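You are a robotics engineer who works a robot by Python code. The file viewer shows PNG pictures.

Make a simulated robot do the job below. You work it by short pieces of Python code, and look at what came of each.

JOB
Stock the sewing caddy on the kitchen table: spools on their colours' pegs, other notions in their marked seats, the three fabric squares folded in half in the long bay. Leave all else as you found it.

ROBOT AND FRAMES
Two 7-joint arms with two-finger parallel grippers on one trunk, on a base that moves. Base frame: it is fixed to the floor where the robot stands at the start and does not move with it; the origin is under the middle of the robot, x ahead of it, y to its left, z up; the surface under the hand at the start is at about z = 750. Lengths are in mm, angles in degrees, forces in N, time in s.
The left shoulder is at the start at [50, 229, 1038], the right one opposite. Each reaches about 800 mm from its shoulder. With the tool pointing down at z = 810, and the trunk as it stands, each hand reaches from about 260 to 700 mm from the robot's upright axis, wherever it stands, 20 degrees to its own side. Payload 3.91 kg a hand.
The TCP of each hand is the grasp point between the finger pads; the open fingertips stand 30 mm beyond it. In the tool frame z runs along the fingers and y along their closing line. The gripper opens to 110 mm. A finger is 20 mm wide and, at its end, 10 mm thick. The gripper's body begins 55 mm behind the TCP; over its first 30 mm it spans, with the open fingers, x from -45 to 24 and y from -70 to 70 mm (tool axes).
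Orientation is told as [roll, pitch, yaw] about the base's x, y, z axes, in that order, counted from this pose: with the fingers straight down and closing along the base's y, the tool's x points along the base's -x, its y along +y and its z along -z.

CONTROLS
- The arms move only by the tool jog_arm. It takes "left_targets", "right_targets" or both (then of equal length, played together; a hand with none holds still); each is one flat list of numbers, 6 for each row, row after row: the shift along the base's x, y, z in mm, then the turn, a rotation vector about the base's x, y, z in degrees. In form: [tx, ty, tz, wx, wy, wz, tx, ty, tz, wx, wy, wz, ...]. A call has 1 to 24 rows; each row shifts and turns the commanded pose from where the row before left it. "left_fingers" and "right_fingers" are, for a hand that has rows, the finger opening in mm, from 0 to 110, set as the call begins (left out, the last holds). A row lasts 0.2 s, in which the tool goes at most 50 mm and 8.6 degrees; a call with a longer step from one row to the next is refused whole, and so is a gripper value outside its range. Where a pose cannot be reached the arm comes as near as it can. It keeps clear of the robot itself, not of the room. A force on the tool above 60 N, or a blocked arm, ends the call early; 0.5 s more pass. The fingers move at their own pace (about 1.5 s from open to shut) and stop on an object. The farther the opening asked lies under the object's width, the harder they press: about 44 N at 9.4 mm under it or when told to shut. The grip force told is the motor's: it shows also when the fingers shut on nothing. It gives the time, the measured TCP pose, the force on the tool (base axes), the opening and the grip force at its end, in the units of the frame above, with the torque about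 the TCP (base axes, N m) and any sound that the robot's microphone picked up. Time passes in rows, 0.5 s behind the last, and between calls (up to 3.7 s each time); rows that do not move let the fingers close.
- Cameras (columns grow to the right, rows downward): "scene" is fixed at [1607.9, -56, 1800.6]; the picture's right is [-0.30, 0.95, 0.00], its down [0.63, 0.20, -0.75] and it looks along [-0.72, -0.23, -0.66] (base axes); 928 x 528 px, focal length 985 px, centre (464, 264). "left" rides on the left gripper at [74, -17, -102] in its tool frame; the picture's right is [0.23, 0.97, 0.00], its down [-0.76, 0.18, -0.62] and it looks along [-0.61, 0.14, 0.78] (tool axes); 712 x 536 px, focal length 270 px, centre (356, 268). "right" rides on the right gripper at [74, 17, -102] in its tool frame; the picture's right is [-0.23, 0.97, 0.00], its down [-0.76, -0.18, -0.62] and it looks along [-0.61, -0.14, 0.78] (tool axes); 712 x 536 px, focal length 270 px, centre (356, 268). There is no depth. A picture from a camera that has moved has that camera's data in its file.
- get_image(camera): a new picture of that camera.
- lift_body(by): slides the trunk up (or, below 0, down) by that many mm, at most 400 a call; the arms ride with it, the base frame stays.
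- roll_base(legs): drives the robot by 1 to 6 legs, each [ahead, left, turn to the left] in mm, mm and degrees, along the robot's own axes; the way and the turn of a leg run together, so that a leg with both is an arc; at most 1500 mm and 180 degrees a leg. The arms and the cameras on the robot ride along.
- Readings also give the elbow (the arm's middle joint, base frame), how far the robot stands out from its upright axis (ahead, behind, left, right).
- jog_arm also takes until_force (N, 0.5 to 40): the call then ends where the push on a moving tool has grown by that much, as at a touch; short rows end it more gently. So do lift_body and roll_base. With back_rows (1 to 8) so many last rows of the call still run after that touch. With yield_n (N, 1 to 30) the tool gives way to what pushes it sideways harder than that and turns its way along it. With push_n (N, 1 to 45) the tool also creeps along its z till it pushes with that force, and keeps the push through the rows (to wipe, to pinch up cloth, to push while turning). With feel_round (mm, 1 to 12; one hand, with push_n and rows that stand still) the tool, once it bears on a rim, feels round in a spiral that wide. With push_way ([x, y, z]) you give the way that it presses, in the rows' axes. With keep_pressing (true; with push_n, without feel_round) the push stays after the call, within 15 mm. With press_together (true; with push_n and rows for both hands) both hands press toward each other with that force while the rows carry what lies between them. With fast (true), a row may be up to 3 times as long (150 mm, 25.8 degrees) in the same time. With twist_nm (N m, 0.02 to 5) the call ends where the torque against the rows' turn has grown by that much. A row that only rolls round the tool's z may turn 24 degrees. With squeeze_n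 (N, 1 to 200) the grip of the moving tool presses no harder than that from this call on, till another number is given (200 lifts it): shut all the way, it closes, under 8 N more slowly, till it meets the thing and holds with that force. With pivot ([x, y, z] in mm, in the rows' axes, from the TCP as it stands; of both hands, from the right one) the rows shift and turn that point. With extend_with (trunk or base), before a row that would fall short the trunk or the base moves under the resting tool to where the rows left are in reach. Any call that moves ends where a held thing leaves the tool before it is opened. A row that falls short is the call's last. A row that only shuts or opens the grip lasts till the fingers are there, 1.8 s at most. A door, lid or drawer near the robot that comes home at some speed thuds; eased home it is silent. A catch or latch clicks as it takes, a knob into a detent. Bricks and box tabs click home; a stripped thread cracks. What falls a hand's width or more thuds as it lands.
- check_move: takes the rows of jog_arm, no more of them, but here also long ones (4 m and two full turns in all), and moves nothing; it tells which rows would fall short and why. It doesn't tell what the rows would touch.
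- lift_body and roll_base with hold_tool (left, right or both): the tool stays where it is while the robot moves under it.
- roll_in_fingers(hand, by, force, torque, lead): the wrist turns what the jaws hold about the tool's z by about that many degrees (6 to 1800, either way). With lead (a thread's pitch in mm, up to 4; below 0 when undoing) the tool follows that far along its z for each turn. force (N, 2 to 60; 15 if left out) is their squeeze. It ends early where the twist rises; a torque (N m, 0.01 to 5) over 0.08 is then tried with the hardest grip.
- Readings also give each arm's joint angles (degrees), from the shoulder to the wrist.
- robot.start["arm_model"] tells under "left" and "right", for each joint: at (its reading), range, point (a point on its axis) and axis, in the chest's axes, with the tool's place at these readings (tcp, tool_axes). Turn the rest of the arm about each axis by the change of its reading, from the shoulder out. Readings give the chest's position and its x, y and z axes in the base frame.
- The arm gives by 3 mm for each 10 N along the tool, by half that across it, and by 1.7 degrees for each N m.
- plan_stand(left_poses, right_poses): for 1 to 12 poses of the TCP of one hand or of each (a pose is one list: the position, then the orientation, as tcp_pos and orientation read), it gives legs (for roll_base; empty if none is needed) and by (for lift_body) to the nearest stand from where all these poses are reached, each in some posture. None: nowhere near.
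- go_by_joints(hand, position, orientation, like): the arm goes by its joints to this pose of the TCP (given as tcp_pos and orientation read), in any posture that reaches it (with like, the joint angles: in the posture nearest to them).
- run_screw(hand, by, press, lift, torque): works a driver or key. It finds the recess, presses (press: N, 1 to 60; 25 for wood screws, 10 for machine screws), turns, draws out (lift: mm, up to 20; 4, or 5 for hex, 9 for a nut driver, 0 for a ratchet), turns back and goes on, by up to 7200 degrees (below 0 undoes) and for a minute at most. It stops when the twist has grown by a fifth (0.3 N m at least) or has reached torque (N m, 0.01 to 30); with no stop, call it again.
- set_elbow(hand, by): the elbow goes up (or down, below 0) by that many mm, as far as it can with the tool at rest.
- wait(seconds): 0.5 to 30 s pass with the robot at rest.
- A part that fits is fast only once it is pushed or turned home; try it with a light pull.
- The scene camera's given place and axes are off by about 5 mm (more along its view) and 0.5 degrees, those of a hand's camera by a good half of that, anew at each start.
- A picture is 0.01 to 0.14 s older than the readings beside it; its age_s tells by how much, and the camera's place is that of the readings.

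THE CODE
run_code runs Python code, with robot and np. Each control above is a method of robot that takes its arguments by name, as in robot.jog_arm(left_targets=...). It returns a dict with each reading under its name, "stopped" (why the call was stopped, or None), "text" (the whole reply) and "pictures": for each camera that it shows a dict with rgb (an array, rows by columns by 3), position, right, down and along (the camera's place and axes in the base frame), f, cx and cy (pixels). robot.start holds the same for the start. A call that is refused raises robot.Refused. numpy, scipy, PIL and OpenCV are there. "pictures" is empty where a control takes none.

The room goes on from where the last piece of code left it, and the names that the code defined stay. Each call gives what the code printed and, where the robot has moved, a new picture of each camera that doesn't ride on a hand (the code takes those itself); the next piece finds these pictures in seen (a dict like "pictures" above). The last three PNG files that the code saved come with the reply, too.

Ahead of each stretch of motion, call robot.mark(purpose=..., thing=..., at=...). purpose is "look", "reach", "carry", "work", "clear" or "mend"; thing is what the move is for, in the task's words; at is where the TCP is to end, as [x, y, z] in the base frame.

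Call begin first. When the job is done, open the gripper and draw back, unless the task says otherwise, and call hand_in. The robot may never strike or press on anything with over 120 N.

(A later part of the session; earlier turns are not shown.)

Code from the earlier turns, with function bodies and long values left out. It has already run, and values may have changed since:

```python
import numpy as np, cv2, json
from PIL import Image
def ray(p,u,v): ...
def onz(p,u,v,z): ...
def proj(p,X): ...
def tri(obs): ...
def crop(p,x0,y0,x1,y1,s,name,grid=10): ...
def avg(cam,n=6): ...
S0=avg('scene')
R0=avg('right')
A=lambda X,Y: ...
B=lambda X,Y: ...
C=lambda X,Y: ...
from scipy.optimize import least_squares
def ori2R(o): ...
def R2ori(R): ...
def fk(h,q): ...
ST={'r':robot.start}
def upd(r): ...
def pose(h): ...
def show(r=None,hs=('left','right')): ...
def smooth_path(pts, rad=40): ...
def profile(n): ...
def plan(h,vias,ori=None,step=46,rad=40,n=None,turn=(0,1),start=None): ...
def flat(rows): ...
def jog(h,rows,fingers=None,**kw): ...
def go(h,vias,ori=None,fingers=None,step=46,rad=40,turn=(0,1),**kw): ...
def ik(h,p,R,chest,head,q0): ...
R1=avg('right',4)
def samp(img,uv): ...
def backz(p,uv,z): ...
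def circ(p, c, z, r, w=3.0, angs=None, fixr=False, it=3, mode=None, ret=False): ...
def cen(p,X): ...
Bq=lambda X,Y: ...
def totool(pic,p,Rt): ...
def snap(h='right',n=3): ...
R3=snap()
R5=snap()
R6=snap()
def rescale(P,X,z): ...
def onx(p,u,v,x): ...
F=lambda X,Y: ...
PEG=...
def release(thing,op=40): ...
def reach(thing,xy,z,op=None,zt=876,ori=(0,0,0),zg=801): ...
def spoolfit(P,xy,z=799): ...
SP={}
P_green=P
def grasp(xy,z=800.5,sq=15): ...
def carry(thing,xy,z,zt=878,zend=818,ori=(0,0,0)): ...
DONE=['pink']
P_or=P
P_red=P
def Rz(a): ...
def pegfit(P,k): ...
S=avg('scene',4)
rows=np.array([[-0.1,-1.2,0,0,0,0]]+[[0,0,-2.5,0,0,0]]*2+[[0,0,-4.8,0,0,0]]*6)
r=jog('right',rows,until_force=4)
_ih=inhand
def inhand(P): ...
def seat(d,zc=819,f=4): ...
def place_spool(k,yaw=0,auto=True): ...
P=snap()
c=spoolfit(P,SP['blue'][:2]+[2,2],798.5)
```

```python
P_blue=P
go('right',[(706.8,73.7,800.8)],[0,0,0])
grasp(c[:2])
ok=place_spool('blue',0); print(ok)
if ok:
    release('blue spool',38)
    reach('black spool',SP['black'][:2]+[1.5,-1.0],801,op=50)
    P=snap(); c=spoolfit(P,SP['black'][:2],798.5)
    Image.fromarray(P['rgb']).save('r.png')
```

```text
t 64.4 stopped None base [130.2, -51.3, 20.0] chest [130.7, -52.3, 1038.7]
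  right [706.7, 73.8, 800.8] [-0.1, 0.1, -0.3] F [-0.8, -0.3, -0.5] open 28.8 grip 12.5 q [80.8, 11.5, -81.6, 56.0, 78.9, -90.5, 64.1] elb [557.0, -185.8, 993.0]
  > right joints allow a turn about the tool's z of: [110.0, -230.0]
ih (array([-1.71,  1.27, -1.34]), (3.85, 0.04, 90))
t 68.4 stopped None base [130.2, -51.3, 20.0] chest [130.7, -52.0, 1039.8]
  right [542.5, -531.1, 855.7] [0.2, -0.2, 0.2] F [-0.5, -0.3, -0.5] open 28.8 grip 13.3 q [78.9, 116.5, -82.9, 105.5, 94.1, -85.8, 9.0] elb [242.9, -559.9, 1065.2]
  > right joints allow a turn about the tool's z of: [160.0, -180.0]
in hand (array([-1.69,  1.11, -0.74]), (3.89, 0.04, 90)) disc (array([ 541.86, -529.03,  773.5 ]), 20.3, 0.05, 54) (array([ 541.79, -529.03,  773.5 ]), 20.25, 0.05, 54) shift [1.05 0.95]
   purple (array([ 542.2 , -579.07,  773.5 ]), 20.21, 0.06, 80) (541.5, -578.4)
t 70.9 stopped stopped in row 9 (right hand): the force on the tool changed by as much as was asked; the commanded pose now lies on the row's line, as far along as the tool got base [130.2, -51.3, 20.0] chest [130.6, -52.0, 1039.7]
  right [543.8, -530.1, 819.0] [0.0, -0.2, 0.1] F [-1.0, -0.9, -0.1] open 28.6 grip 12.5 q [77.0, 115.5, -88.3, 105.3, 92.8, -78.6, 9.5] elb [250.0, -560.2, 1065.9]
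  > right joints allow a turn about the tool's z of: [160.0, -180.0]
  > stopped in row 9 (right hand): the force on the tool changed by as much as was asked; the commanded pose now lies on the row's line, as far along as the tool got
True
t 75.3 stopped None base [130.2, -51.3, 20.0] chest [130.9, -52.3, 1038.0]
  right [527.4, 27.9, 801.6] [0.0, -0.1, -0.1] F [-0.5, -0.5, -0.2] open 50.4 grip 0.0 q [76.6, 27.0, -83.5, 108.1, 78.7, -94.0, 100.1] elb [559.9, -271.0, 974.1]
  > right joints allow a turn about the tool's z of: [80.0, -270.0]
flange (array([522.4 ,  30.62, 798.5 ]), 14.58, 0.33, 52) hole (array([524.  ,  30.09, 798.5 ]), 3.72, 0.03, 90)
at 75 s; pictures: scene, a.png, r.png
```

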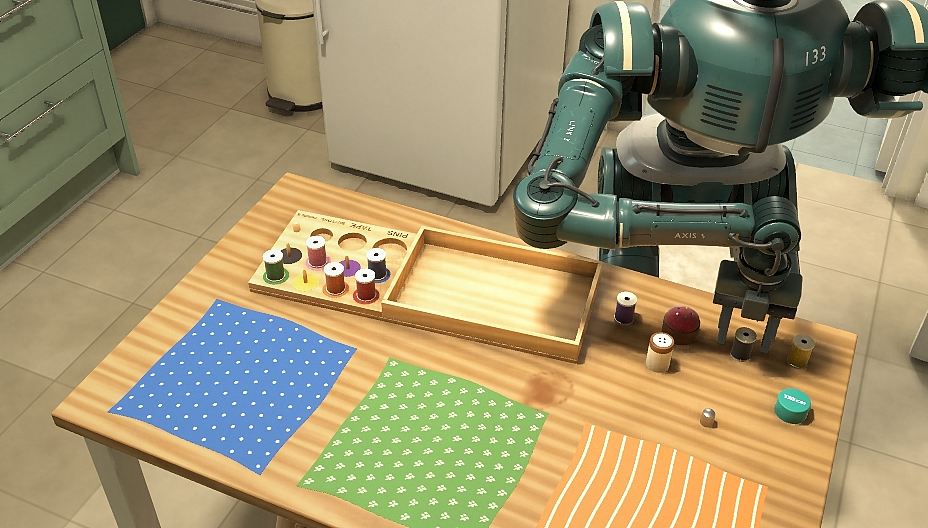

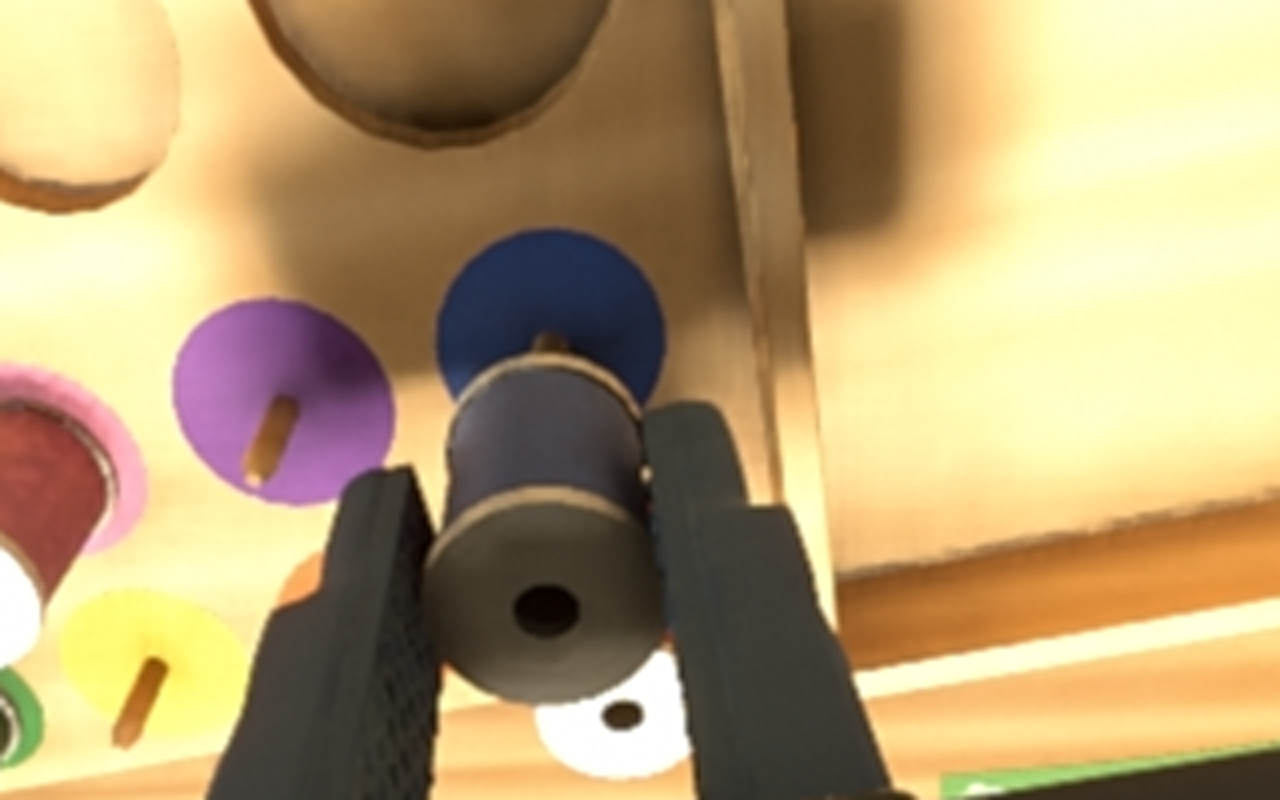

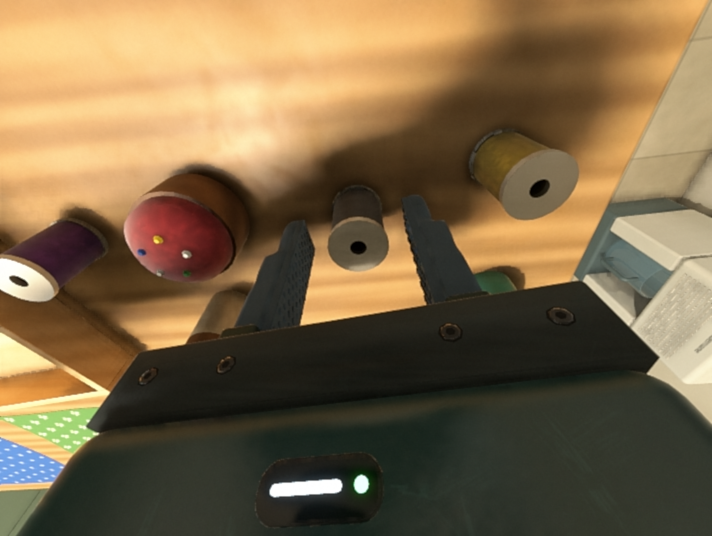

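```python
P_black=P
SP['yellow']=spoolfit(P,onz(P,539,188,797)[:2],797)
grasp(c[:2])
ok=place_spool('black',0); print(ok)
if ok:
    release('black spool',38)
    reach('yellow spool',SP['yellow'][:2]+[1.5,-1.0],801,op=50)
    P=snap(); c=spoolfit(P,SP['yellow'][:2],797)
    Image.fromarray(P['rgb']).save('r.png')
```

```text
flange (array([512.12, 107.9 , 797.  ]), 14.81, 0.14, 75) hole (array([513.36, 109.2 , 797.  ]), 3.81, 0.03, 90)
t 77.3 stopped None base [130.2, -51.3, 20.0] chest [130.9, -52.3, 1038.0]
  right [527.4, 27.7, 801.6] [0.0, -0.1, -0.1] F [-0.8, -0.3, -0.3] open 29.3 grip 12.4 q [76.6, 27.0, -83.5, 108.1, 78.7, -94.0, 100.1] elb [559.9, -271.0, 974.1]
  > right joints allow a turn about the tool's z of: [80.0, -270.0]
ih (array([-2.1 ,  1.1 , -4.93]), (3.68, 0.03, 90))
t 81.7 stopped None base [130.2, -51.3, 20.0] chest [130.9, -52.3, 1039.3]
  right [544.1, -680.9, 855.6] [0.2, 0.0, 0.2] F [-0.6, -0.6, -0.4] open 29.3 grip 11.6 q [77.2, 111.6, -83.6, 71.4, 96.4, -86.4, -20.4] elb [270.0, -559.9, 1062.9]
  > right joints allow a turn about the tool's z of: [190.0, -150.0]
in hand (array([-2.44,  1.39, -3.8 ]), (3.74, 0.02, 90)) disc (array([ 543.33, -679.66,  773.5 ]), 20.3, 0.05, 54) (array([ 543.26, -679.66,  773.5 ]), 20.24, 0.05, 54) shift [ 1.67 -0.15]
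   yellow (array([ 593.3 , -628.93,  773.5 ]), 20.51, 0.28, 39) (592.0, -627.7)
t 84.1 stopped stopped in row 9 (right hand): the force on the tool changed by as much as was asked; the commanded pose now lies on the row's line, as far along as the tool got base [130.2, -51.3, 20.0] chest [130.9, -52.3, 1039.2]
  right [545.6, -680.4, 822.2] [0.1, 0.0, 0.1] F [-0.9, -0.5, -0.2] open 29.3 grip 12.3 q [76.8, 110.7, -89.6, 71.1, 98.5, -80.3, -20.4] elb [275.0, -559.8, 1059.8]
  > right joints allow a turn about the tool's z of: [190.0, -150.0]
  > stopped in row 9 (right hand): the force on the tool changed by as much as was asked; the commanded pose now lies on the row's line, as far along as the tool got
True
t 89.6 stopped None base [130.2, -51.3, 20.0] chest [130.9, -52.3, 1039.1]
  right [514.6, 109.0, 800.1] [-0.2, -0.1, -0.1] F [-0.5, -0.3, -0.6] open 50.4 grip 0.2 q [79.2, 11.8, -86.4, 93.9, 79.5, -92.3, 101.7] elb [555.0, -188.0, 983.3]
  > right joints allow a turn about the tool's z of: [70.0, -270.0]
flange (array([513.6 , 111.27, 797.  ]), 14.64, 0.27, 41) hole (array([515.46, 110.85, 797.  ]), 3.81, 0.03, 90)
at 90 s; pictures: scene, a.png, r.png
```

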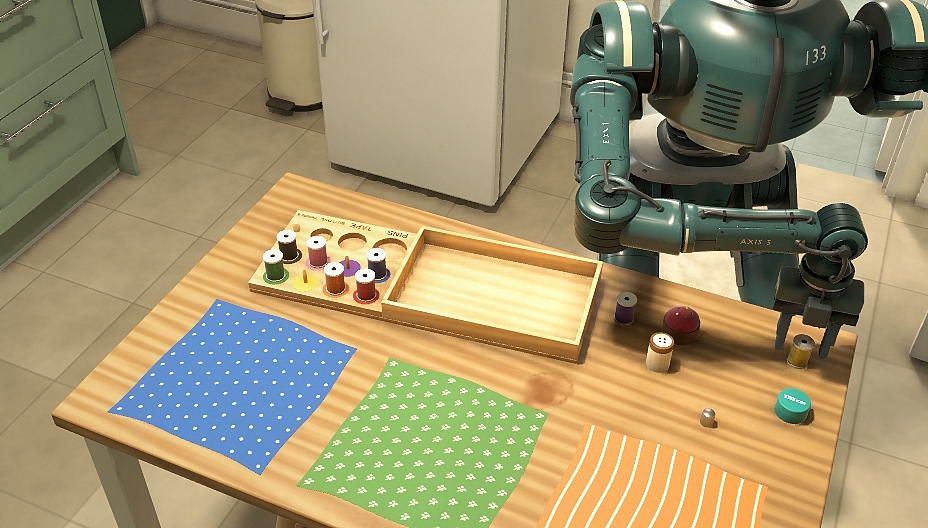

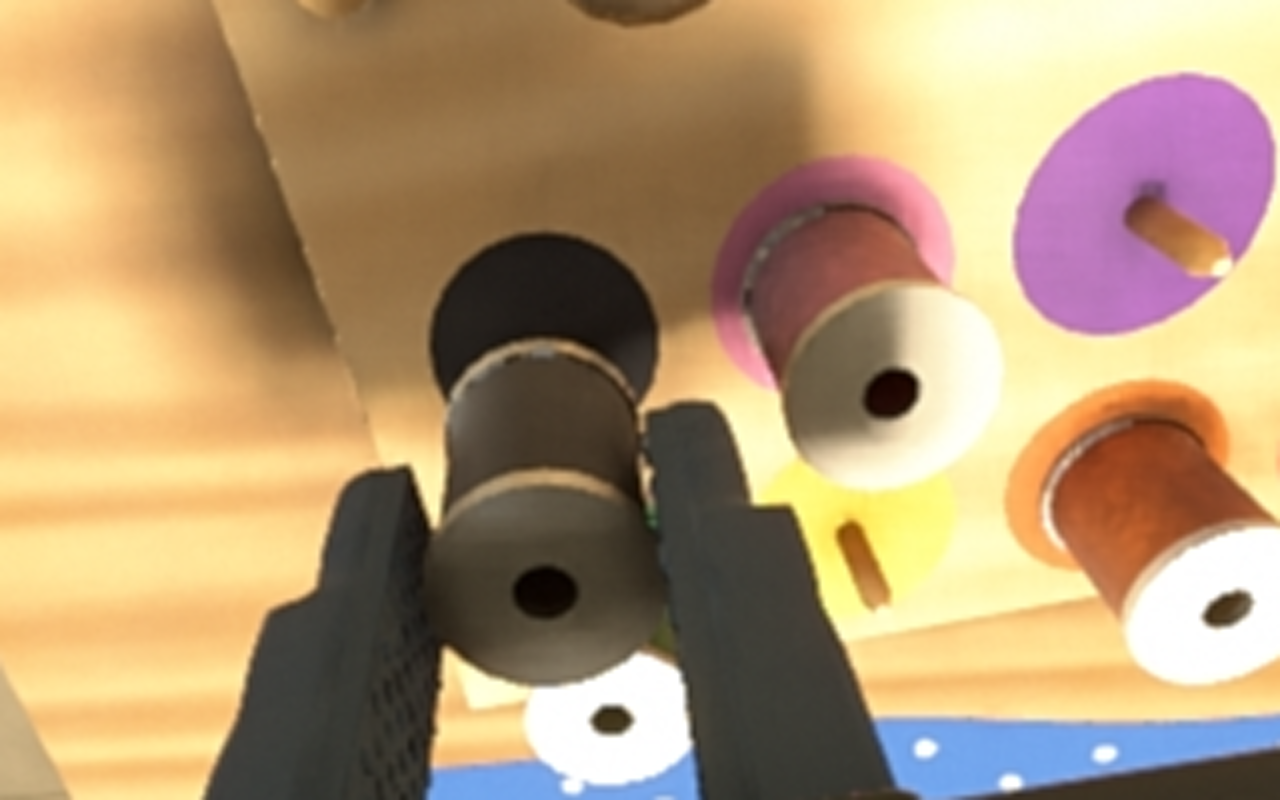

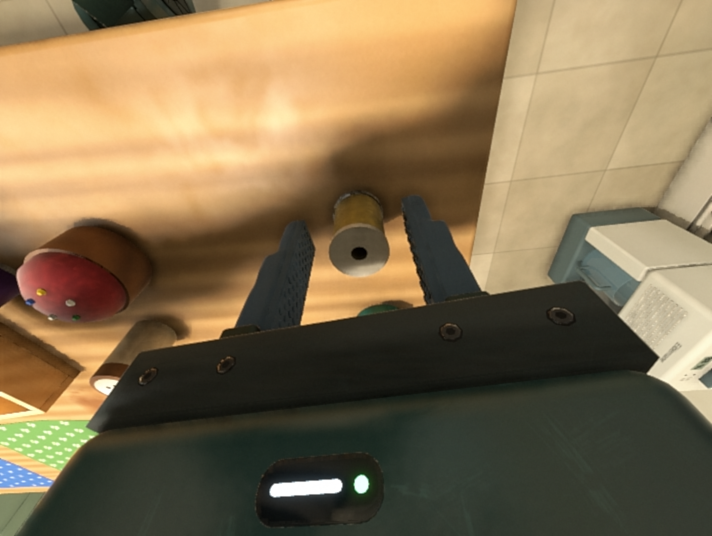

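```python
P_yel=P
for k,dd in dict(yellow=(0.7,-0.4),purple=(0.6,0.0)).items(): PEG[k]=tuple(np.array(PEG[k])+dd)
grasp(c[:2])
ok=place_spool('yellow',0); print(ok)
if ok:
    release('yellow spool',37)
    reach('purple spool',SP['purple'][:2]+[0.5,-1.0],801,op=46)
    P=snap(); c=spoolfit(P,SP['purple'][:2],797)
    Image.fromarray(P['rgb']).save('r.png')
```

```text
t 91.4 stopped None base [130.2, -51.3, 20.0] chest [130.9, -52.3, 1039.1]
  right [514.6, 108.9, 800.6] [-0.2, -0.1, -0.1] F [-0.4, -0.2, -0.5] open 29.3 grip 12.9 q [79.3, 11.8, -86.4, 94.0, 79.5, -92.3, 101.7] elb [555.0, -188.0, 983.3]
  > right joints allow a turn about the tool's z of: [70.0, -270.0]
ih (array([ 0.82,  1.09, -3.57]), (3.75, 0.04, 90))
t 96.0 stopped None base [130.2, -51.3, 20.0] chest [130.9, -52.4, 1039.3]
  right [592.2, -631.2, 855.8] [0.2, 0.1, 0.3] F [-0.3, -0.5, -0.5] open 29.3 grip 11.4 q [77.5, 105.7, -81.3, 74.9, 94.2, -87.8, -10.8] elb [301.0, -557.1, 1056.0]
  > right joints allow a turn about the tool's z of: [180.0, -160.0]
in hand (array([ 0.45,  1.1 , -4.03]), (3.73, 0.03, 90)) disc (array([ 593.01, -629.43,  773.5 ]), 20.3, 0.08, 52) (array([ 592.9 , -629.42,  773.5 ]), 20.21, 0.09, 52) shift [0.37 0.67]
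   purple (array([ 542.33, -579.62,  773.5 ]), 20.43, 0.05, 90) (np.float64(542.1), np.float64(-578.4))
t 98.4 stopped stopped in row 9 (right hand): the force on the tool changed by as much as was asked; the commanded pose now lies on the row's line, as far along as the tool got base [130.2, -51.3, 20.0] chest [130.9, -52.3, 1039.3]
  right [592.4, -630.3, 822.1] [0.1, 0.1, 0.2] F [-0.5, -0.2, -0.1] open 29.3 grip 11.8 q [75.7, 105.1, -86.3, 74.9, 96.4, -81.3, -10.8] elb [303.9, -556.8, 1055.8]
  > right joints allow a turn about the tool's z of: [180.0, -160.0]
  > stopped in row 9 (right hand): the force on the tool changed by as much as was asked; the commanded pose now lies on the row's line, as far along as the tool got
True
t 102.4 stopped None base [130.2, -51.3, 20.0] chest [131.2, -52.3, 1038.6]
  right [502.9, -147.9, 801.1] [-0.1, 0.0, 0.0] F [-0.4, -0.5, -0.3] open 46.3 grip 0.1 q [70.7, 62.5, -79.8, 134.8, 78.8, -91.3, 91.4] elb [491.0, -447.9, 988.9]
  > right joints allow a turn about the tool's z of: [80.0, -260.0]
flange (array([ 499.57, -146.57,  797.  ]), 14.49, 0.47, 43) hole (array([ 501.53, -146.97,  797.  ]), 3.8, 0.03, 90)
at 102 s; pictures: scene, a.png, r.png
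```

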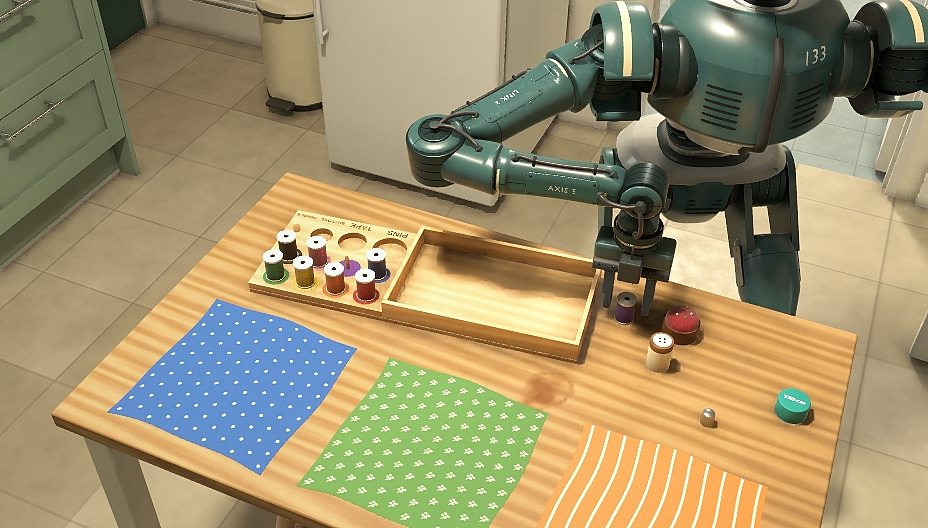

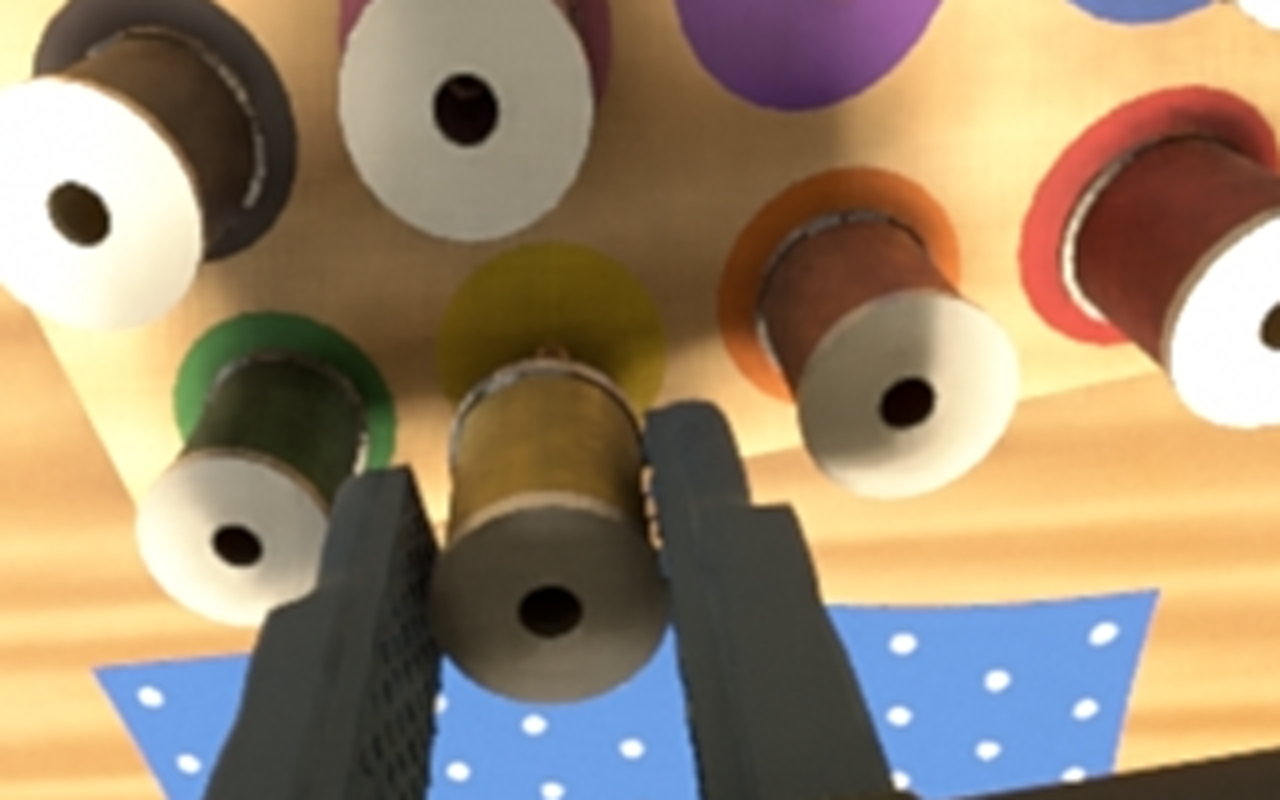

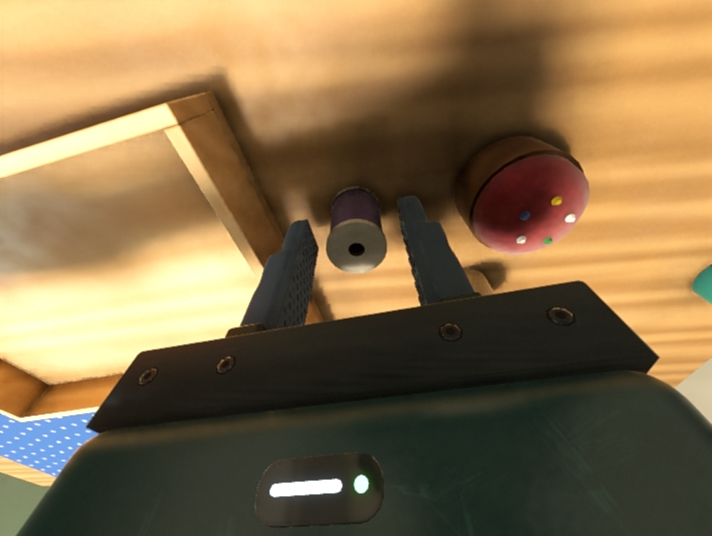

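```python
P_pur=P
grasp(c[:2])
ok=place_spool('purple',0); print(ok)
P_purpeg=ST['P']
def cc(P,X,h=60,s=4):
    u,v=proj(P,X); u=int(u); v=int(v); im=np.zeros((2*h,2*h,3),np.uint8)
    big=np.pad(P['rgb'],((h,h),(h,h),(0,0))); im=big[max(v,0):v+2*h,max(u,0):u+2*h]
    im=cv2.resize(im,(2*h*s,2*h*s),interpolation=cv2.INTER_CUBIC).copy(); cv2.putText(im,f'{u-h},{v-h} x{s}',(5,18),0,0.6,(0,255,255),1); return im
Image.fromarray(np.hstack([cc(P_pur,(520,-62,780),85,4),cc(P_black,(520,-62,780),85,4)])).save('b.png')
Image.fromarray(np.vstack([np.hstack([cc(P_blue,(672,-5,768),40,6),cc(R3,(672,-5,768),40,6),cc(P_or,(672,-5,768),40,6)]),np.hstack([cc(P_red,(620,108,770),60,4),cc(P_green,(580,-83,785),60,4),cc(P_red,(580,-83,785),60,4)])])).save('c.png')
```

```text
t 104.0 stopped None base [130.2, -51.3, 20.0] chest [131.2, -52.3, 1038.6]
  right [502.9, -147.9, 801.1] [-0.1, 0.0, 0.0] F [-0.5, -0.6, -0.3] open 28.1 grip 12.7 q [70.7, 62.5, -79.8, 134.8, 78.8, -91.3, 91.4] elb [491.0, -447.9, 988.9]
  > right joints allow a turn about the tool's z of: [80.0, -260.0]
ih (array([-1.58,  1.11, -3.57]), (3.75, 0.03, 90))
t 107.3 stopped None base [130.2, -51.3, 20.0] chest [130.9, -52.2, 1039.7]
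  right [544.6, -581.3, 856.3] [0.3, 0.0, -0.2] F [-0.4, -0.5, -0.5] open 28.1 grip 11.9 q [78.6, 116.1, -83.3, 95.5, 94.9, -86.0, -0.3] elb [244.8, -559.8, 1066.0]
  > right joints allow a turn about the tool's z of: [170.0, -170.0]
in hand (array([-1.43,  1.07, -3.8 ]), (3.74, 0.03, 90)) disc (array([ 542.25, -579.14,  773.5 ]), 20.3, 0.05, 54) (array([ 542.33, -579.14,  773.5 ]), 20.36, 0.05, 54) shift [-0.92  1.1 ]
t 109.7 stopped stopped in row 9 (right hand): the force on the tool changed by as much as was asked; the commanded pose now lies on the row's line, as far along as the tool got base [130.2, -51.3, 20.0] chest [130.9, -52.2, 1039.6]
  right [543.1, -579.4, 821.2] [0.2, 0.0, -0.3] F [-0.2, -0.6, 0.0] open 28.1 grip 12.5 q [77.4, 115.7, -88.9, 95.9, 94.7, -79.2, 0.1] elb [247.9, -560.0, 1066.0]
  > right joints allow a turn about the tool's z of: [170.0, -170.0]
  > stopped in row 9 (right hand): the force on the tool changed by as much as was asked; the commanded pose now lies on the row's line, as far along as the tool got
True
at 110 s; pictures: scene, a.png, b.png, c.png
```

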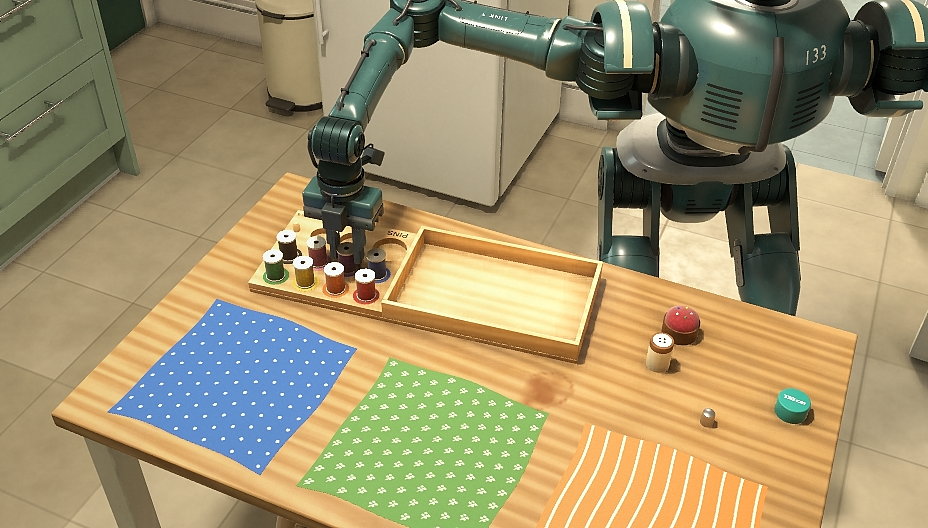

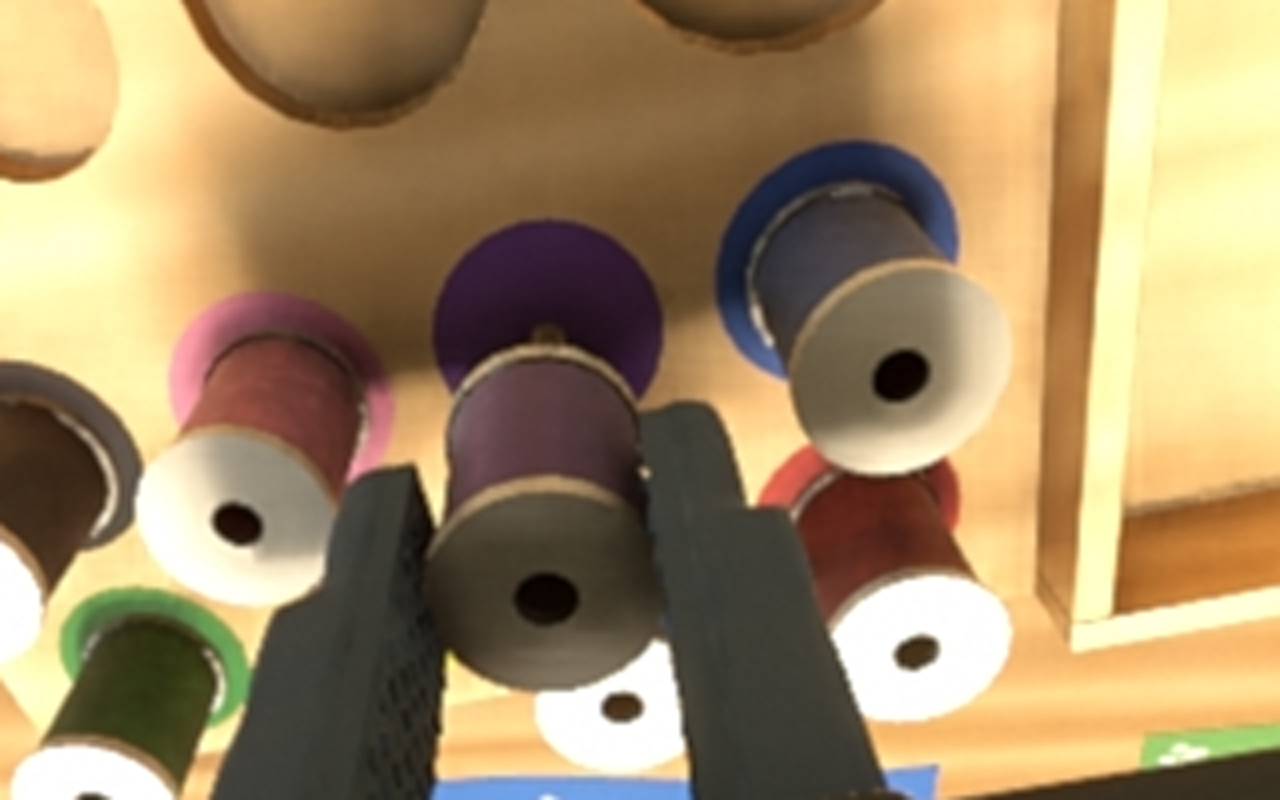

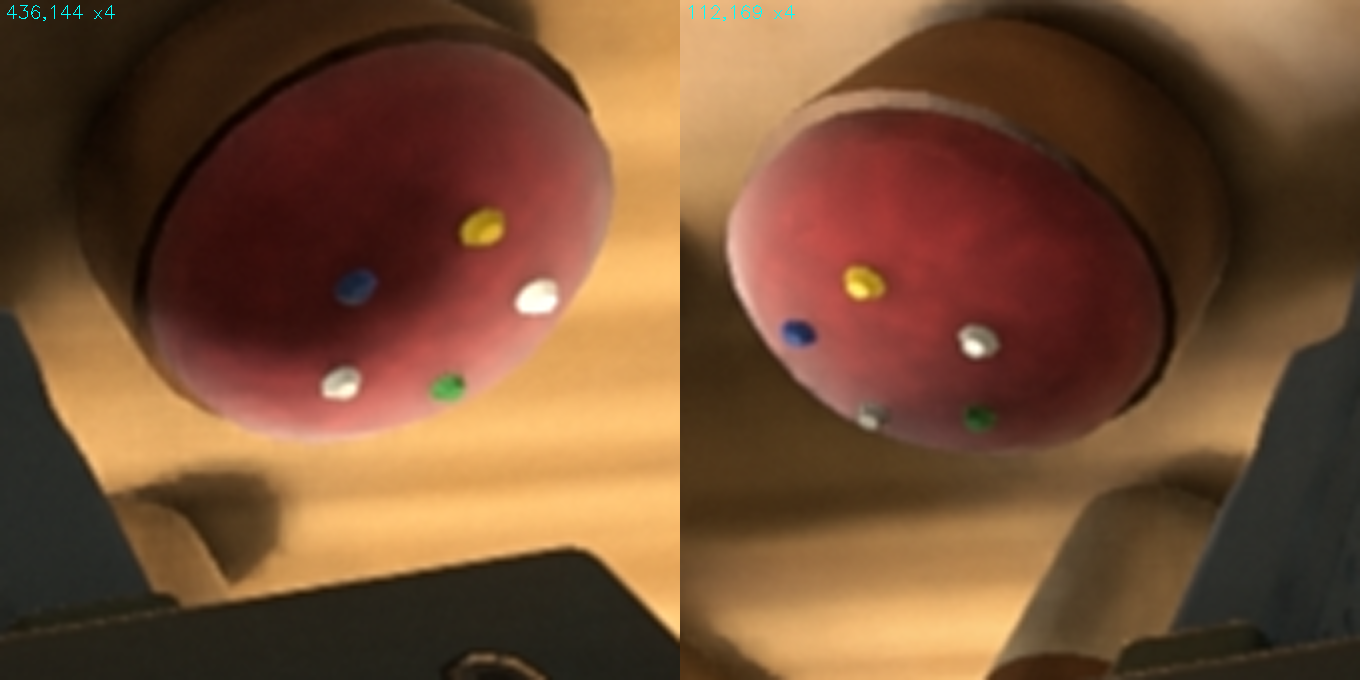

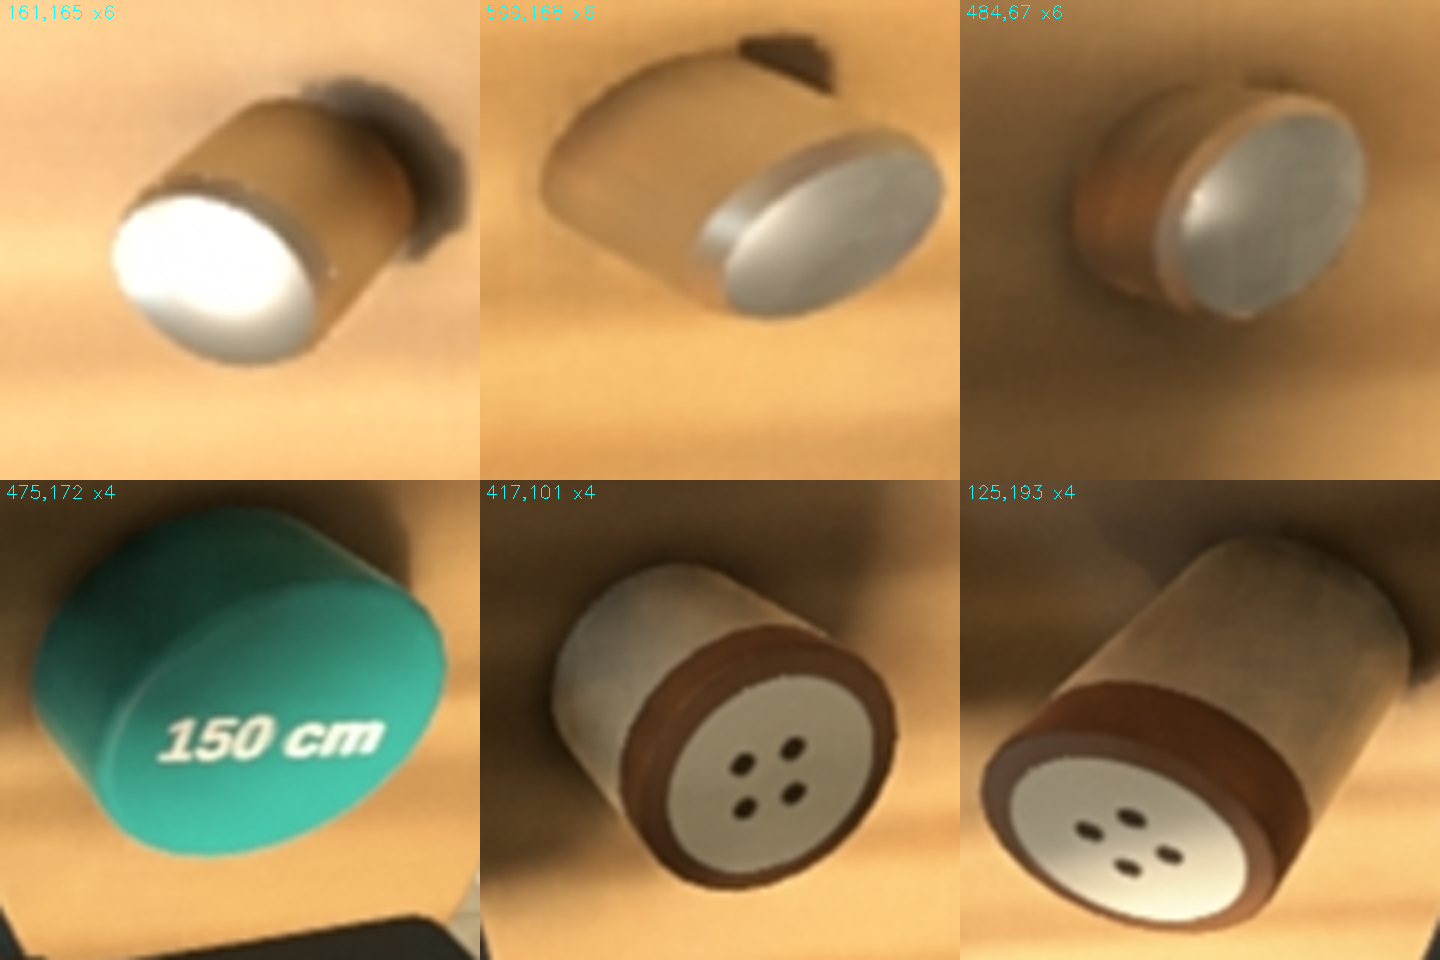

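```python
a=[(483,227),(356,287),(537,297),(341,383),(448,387)]; b=[(864,283),(798,333),(978,342),(870,415),(979,417)]
X=np.array([tri([(P_pur,436+p[0]/4,144+p[1]/4),(P_black,112+(q[0]-680)/4,168+q[1]/4)])[0] for p,q in zip(a,b)]); print('pins',X,X.mean(0))
def cfit(P,uv,z):
    E=backz(P,uv,z)[:,:2]; s=least_squares(lambda x:np.linalg.norm(E-x[:2],axis=1)-x[2],[*E.mean(0),15]); return s.x,np.abs(s.fun).max().round(2)
ZT=756
# pincushion base rim (bottom) and top rim
print('pc bottom',cfit(P_black,[(112+(x-680)/4,168+y/4) for x,y in [(900,40),(985,17),(1080,38),(1160,95),(1215,170),(1228,240)]],ZT))
for z in (776,780,784): print('pc rim',z,cfit(P_black,[(112+(x-680)/4,168+y/4) for x,y in [(810,105),(880,90),(980,105),(1080,170),(1150,245),(1176,330),(1145,395)]],z),cfit(P_pur,[(436+x/4,144+y/4) for x,y in [(137,330),(145,230),(215,128),(330,52),(440,26),(530,45),(583,100)]],z))
print('jar top',tri([(P_green,417+(768-480)/4,101+(778-480)/4),(P_red,125+(1129-960)/4,193+(843-480)/4)]))
print('jar bottom',cfit(P_green,[(417+(x-480)/4,101+(y-480)/4) for x,y in [(556,725),(555,670),(590,605),(650,567),(700,566)]],ZT))
print('jar lid',cfit(P_green,[(417+(x-480)/4,101+(y-480)/4) for x,y in [(680,880),(740,888),(820,858),(880,795),(897,735)]],803.5))
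for z in (776,780,784): print('tape top',z,cfit(P_red,[(475+x/4,172+(y-480)/4) for x,y in [(110,815),(150,848),(220,855),(320,822),(400,760),(445,670),(420,605),(330,583),(220,615),(130,695)]],z))
print('tape bottom',cfit(P_red,[(475+x/4,172+(y-480)/4) for x,y in [(35,700),(45,635),(100,565),(180,520),(260,507)]],ZT))
print('tape R', [circ(P_blue,(617,108),z,21,angs=np.arange(-70,70,3))[:2] for z in (778,782)])
print('thimble top',tri([(P_blue,161+213/6,165+280/6),(R3,599+(835-480)/6,168+232/6),(P_or,484+(1272-960)/6,67+213/6)]), proj(R3,(672,-5,768)))
print('th bottom',cfit(P_blue,[(161+x/6,165+y/6) for x,y in [(250,108),(290,97),(350,113),(398,160),(412,210)]],ZT+1))
for k,uv,rr in [('buttons',(616,153),18),('tape',(775,102),23),('pins',(985,45),28.5)]:
    f=circ(R5,onz(R5,uv[0]/2,uv[1]/2,773.5),773.5,rr,w=3); print(k,f)
print('post top',tri([(R5,220+101/5,60+198/5),(S0,*A(491,240))]),onz(R5,220+101/5,60+198/5,788))
print('post base',cfit(R5,[(220+x/5,60+y/5) for x,y in [(135,135),(165,155),(181,190),(175,220),(150,238)]],773.5))
print('post top r',cfit(R5,[(220+x/5,60+y/5) for x,y in [(80,185),(95,171),(120,183),(126,208),(110,226),(87,215)]],788))
Image.fromarray(np.hstack([cc(R1,(545,-530,775),40,6),cc(R0,(480,-535,775),40,6),cc(S0,(480,-690,775),20,12)])).save('c.png')
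```

```text
pins [[497.09 -58.97 797.56]
 [501.34 -71.08 797.82]
 [507.46 -51.19 797.5 ]
 [514.15 -70.88 797.96]
 [517.96 -58.24 797.4 ]] [507.6  -62.07 797.65]
pc bottom (array([508.11, -62.16,  26.48]), np.float64(0.25))
pc rim 776 (array([510.5 , -66.41,  27.66]), np.float64(0.61)) (array([508.67, -60.48,  27.28]), np.float64(0.12))
pc rim 780 (array([508.72, -62.93,  26.8 ]), np.float64(0.59)) (array([506.19, -62.66,  26.43]), np.float64(0.12))
pc rim 784 (array([506.93, -59.45,  25.94]), np.float64(0.57)) (array([503.71, -64.84,  25.58]), np.float64(0.12))
jar top (array([581.92, -83.53, 805.69]), [np.float64(1.2278178074109787), np.float64(1.2278178074109505)])
jar bottom (array([580.84, -83.97,  17.1 ]), np.float64(0.1))
jar lid (array([580.5 , -83.75,  17.11]), np.float64(0.21))
tape top 776 (array([617.89, 107.44,  21.69]), np.float64(0.39))
tape top 780 (array([614.79, 104.91,  21.02]), np.float64(0.37))
tape top 784 (array([611.69, 102.37,  20.34]), np.float64(0.36))
tape bottom (array([615.54, 105.74,  21.97]), np.float64(0.17))
tape R [(array([617.47, 106.16, 778.  ]), 22.28), (array([617.79, 105.7 , 782.  ]), 21.57)]
thimble top (array([669.52,  -2.93, 775.58]), [np.float64(2.498754708919219), np.float64(1.8899242177915752), np.float64(0.6491773011045645)]) [639.42 208.81]
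th bottom (array([671.75,  -1.96,   8.39]), np.float64(0.05))
buttons (array([ 479.62, -649.77,  773.5 ]), 18.21, 0.09, 90)
tape (array([ 479.1 , -595.83,  773.5 ]), 23.15, 0.13, 90)
pins (array([ 478.17, -532.22,  773.5 ]), 28.43, 0.1, 54)
post top (array([ 480.56, -699.03,  778.98]), [np.float64(1.5686154596999913), np.float64(1.5686154597001436)]) [ 479.96 -693.91  788.  ]
post base (array([ 480.24, -694.14,    6.19]), np.float64(0.11))
post top r (array([ 480.08, -693.71,    3.08]), np.float64(0.13))
at 110 s; pictures: c.png
```

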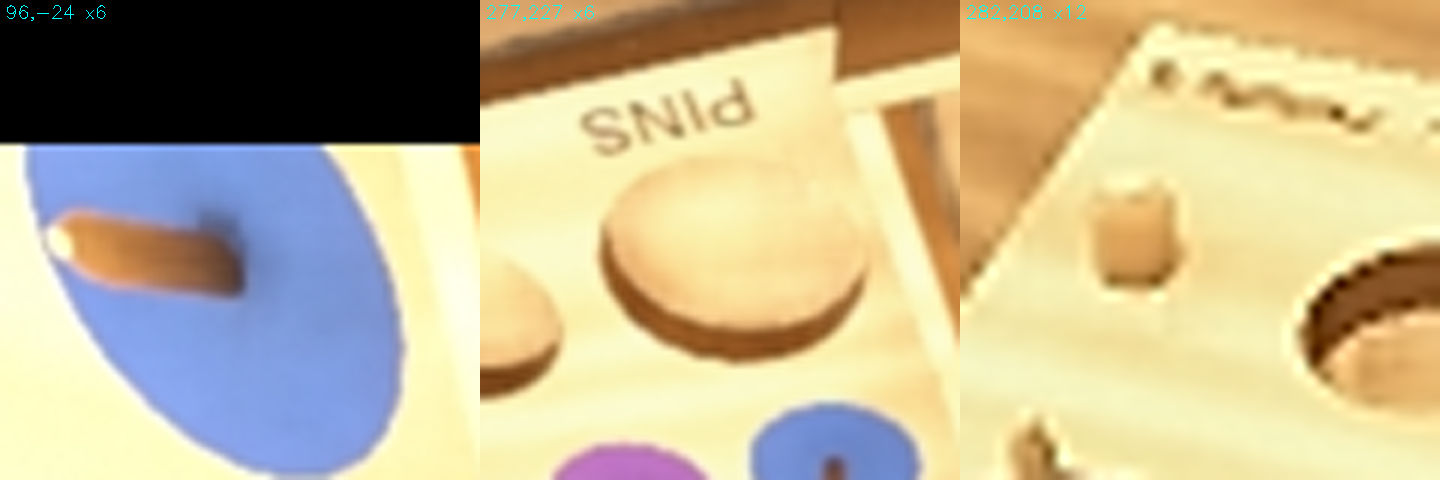

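```python
for P_,nm in [(R5,'R5'),(R6,'R6'),(P_purpeg,'pp')]:
  for k,c_,rr in [('buttons',(479.6,-649.8),19),('tape',(479.1,-595.8),24),('pins',(478.2,-532.2),29)]:
    try: print(nm,k,circ(P_,c_,773.5,rr,w=2.5,mode=[1,1,1]),circ(P_,c_,762,rr,w=2.5,mode=[-1,-1,-1]))
    except Exception as e: print(e)
def rect(P,c,half,z,s=4):
    g=(np.arange(int(2*half*s))+0.5)/s-half
    X=np.stack([c[0]-g[:,None]+0*g[None],c[1]-g[None]+0*g[:,None],np.full((len(g),len(g)),float(z))],-1)  # up = +x, left = +y
    uv=proj(P,X).astype(np.float32)-0.5
    return cv2.remap(P['rgb'],uv[...,0],uv[...,1],cv2.INTER_CUBIC)
def mark_circ(im,c,half,s,cc_,r,col=(0,255,0)):
    cv2.circle(im,(int(round((half-(cc_[1]-c[1]))*s*16-8)),int(round((half-(cc_[0]-c[0]))*s*16-8))),int(r*s*16),col,1,cv2.LINE_AA,4)
release('purple spool',37)
reach('tape measure',(617.5,105),835,op=64,zg=798)
P=snap(); P_tape=P
print(circ(P,(616,106),778.5,21.5,w=3,mode=[1,0,0],angs=np.arange(-80,80,3)))
Image.fromarray(P['rgb']).resize((1424,1072),Image.LANCZOS).save('r.png')
im=rect(R5,(490,-610),120,773.5,5)[300:900]; Image.fromarray(im).save('a.png')
```

```text
R5 buttons (array([ 479.62, -649.77,  773.5 ]), 18.21, 0.09, 90) (array([ 480.14, -648.91,  762.  ]), 18.97, 0.24, 44)
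R5 tape (array([ 479.11, -595.84,  773.5 ]), 23.16, 0.12, 89) (array([ 478.89, -595.01,  762.  ]), 22.56, 0.19, 49)
R5 pins (array([ 478.16, -532.22,  773.5 ]), 28.42, 0.11, 54) (array([ 477.34, -533.  ,  762.  ]), 29.69, 0.29, 29)
R6 buttons (array([ 479.35, -649.73,  773.5 ]), 18.17, 0.09, 88) (array([ 479.56, -649.68,  762.  ]), 18.24, 0.12, 47)
R6 tape (array([ 478.8 , -595.69,  773.5 ]), 23.02, 0.16, 75) (array([ 478.97, -594.  ,  762.  ]), 21.64, 0.35, 54)
R6 pins (array([ 478.12, -532.28,  773.5 ]), 28.38, 0.12, 55) (array([ 478.04, -532.34,  762.  ]), 28.71, 0.38, 22)
pp buttons (array([ 479.77, -650.46,  773.5 ]), 18.35, 0.07, 70) (array([ 479.37, -651.64,  762.  ]), 17.43, 0.15, 44)
pp tape (array([ 479.21, -596.73,  773.5 ]), 23.32, 0.1, 89) (array([ 479.4 , -596.44,  762.  ]), 23.55, 0.1, 45)
pp pins (array([ 478.55, -532.62,  773.5 ]), 28.33, 0.13, 57) (array([ 478.73, -530.66,  762.  ]), 26.68, 0.24, 47)
t 114.4 stopped None base [130.2, -51.3, 20.0] chest [131.1, -52.3, 1039.1]
  right [618.9, 105.9, 834.9] [-0.3, 0.1, 0.3] F [-0.4, -0.5, -0.3] open 64.1 grip 0.1 q [81.6, 11.5, -79.8, 74.6, 79.8, -96.2, 81.5] elb [557.0, -185.9, 998.0]
  > right joints allow a turn about the tool's z of: [90.0, -250.0]
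(array([618.22, 106.  , 778.5 ]), 21.61, 0.04, 54)
at 114 s; pictures: scene, r.png, a.png
```

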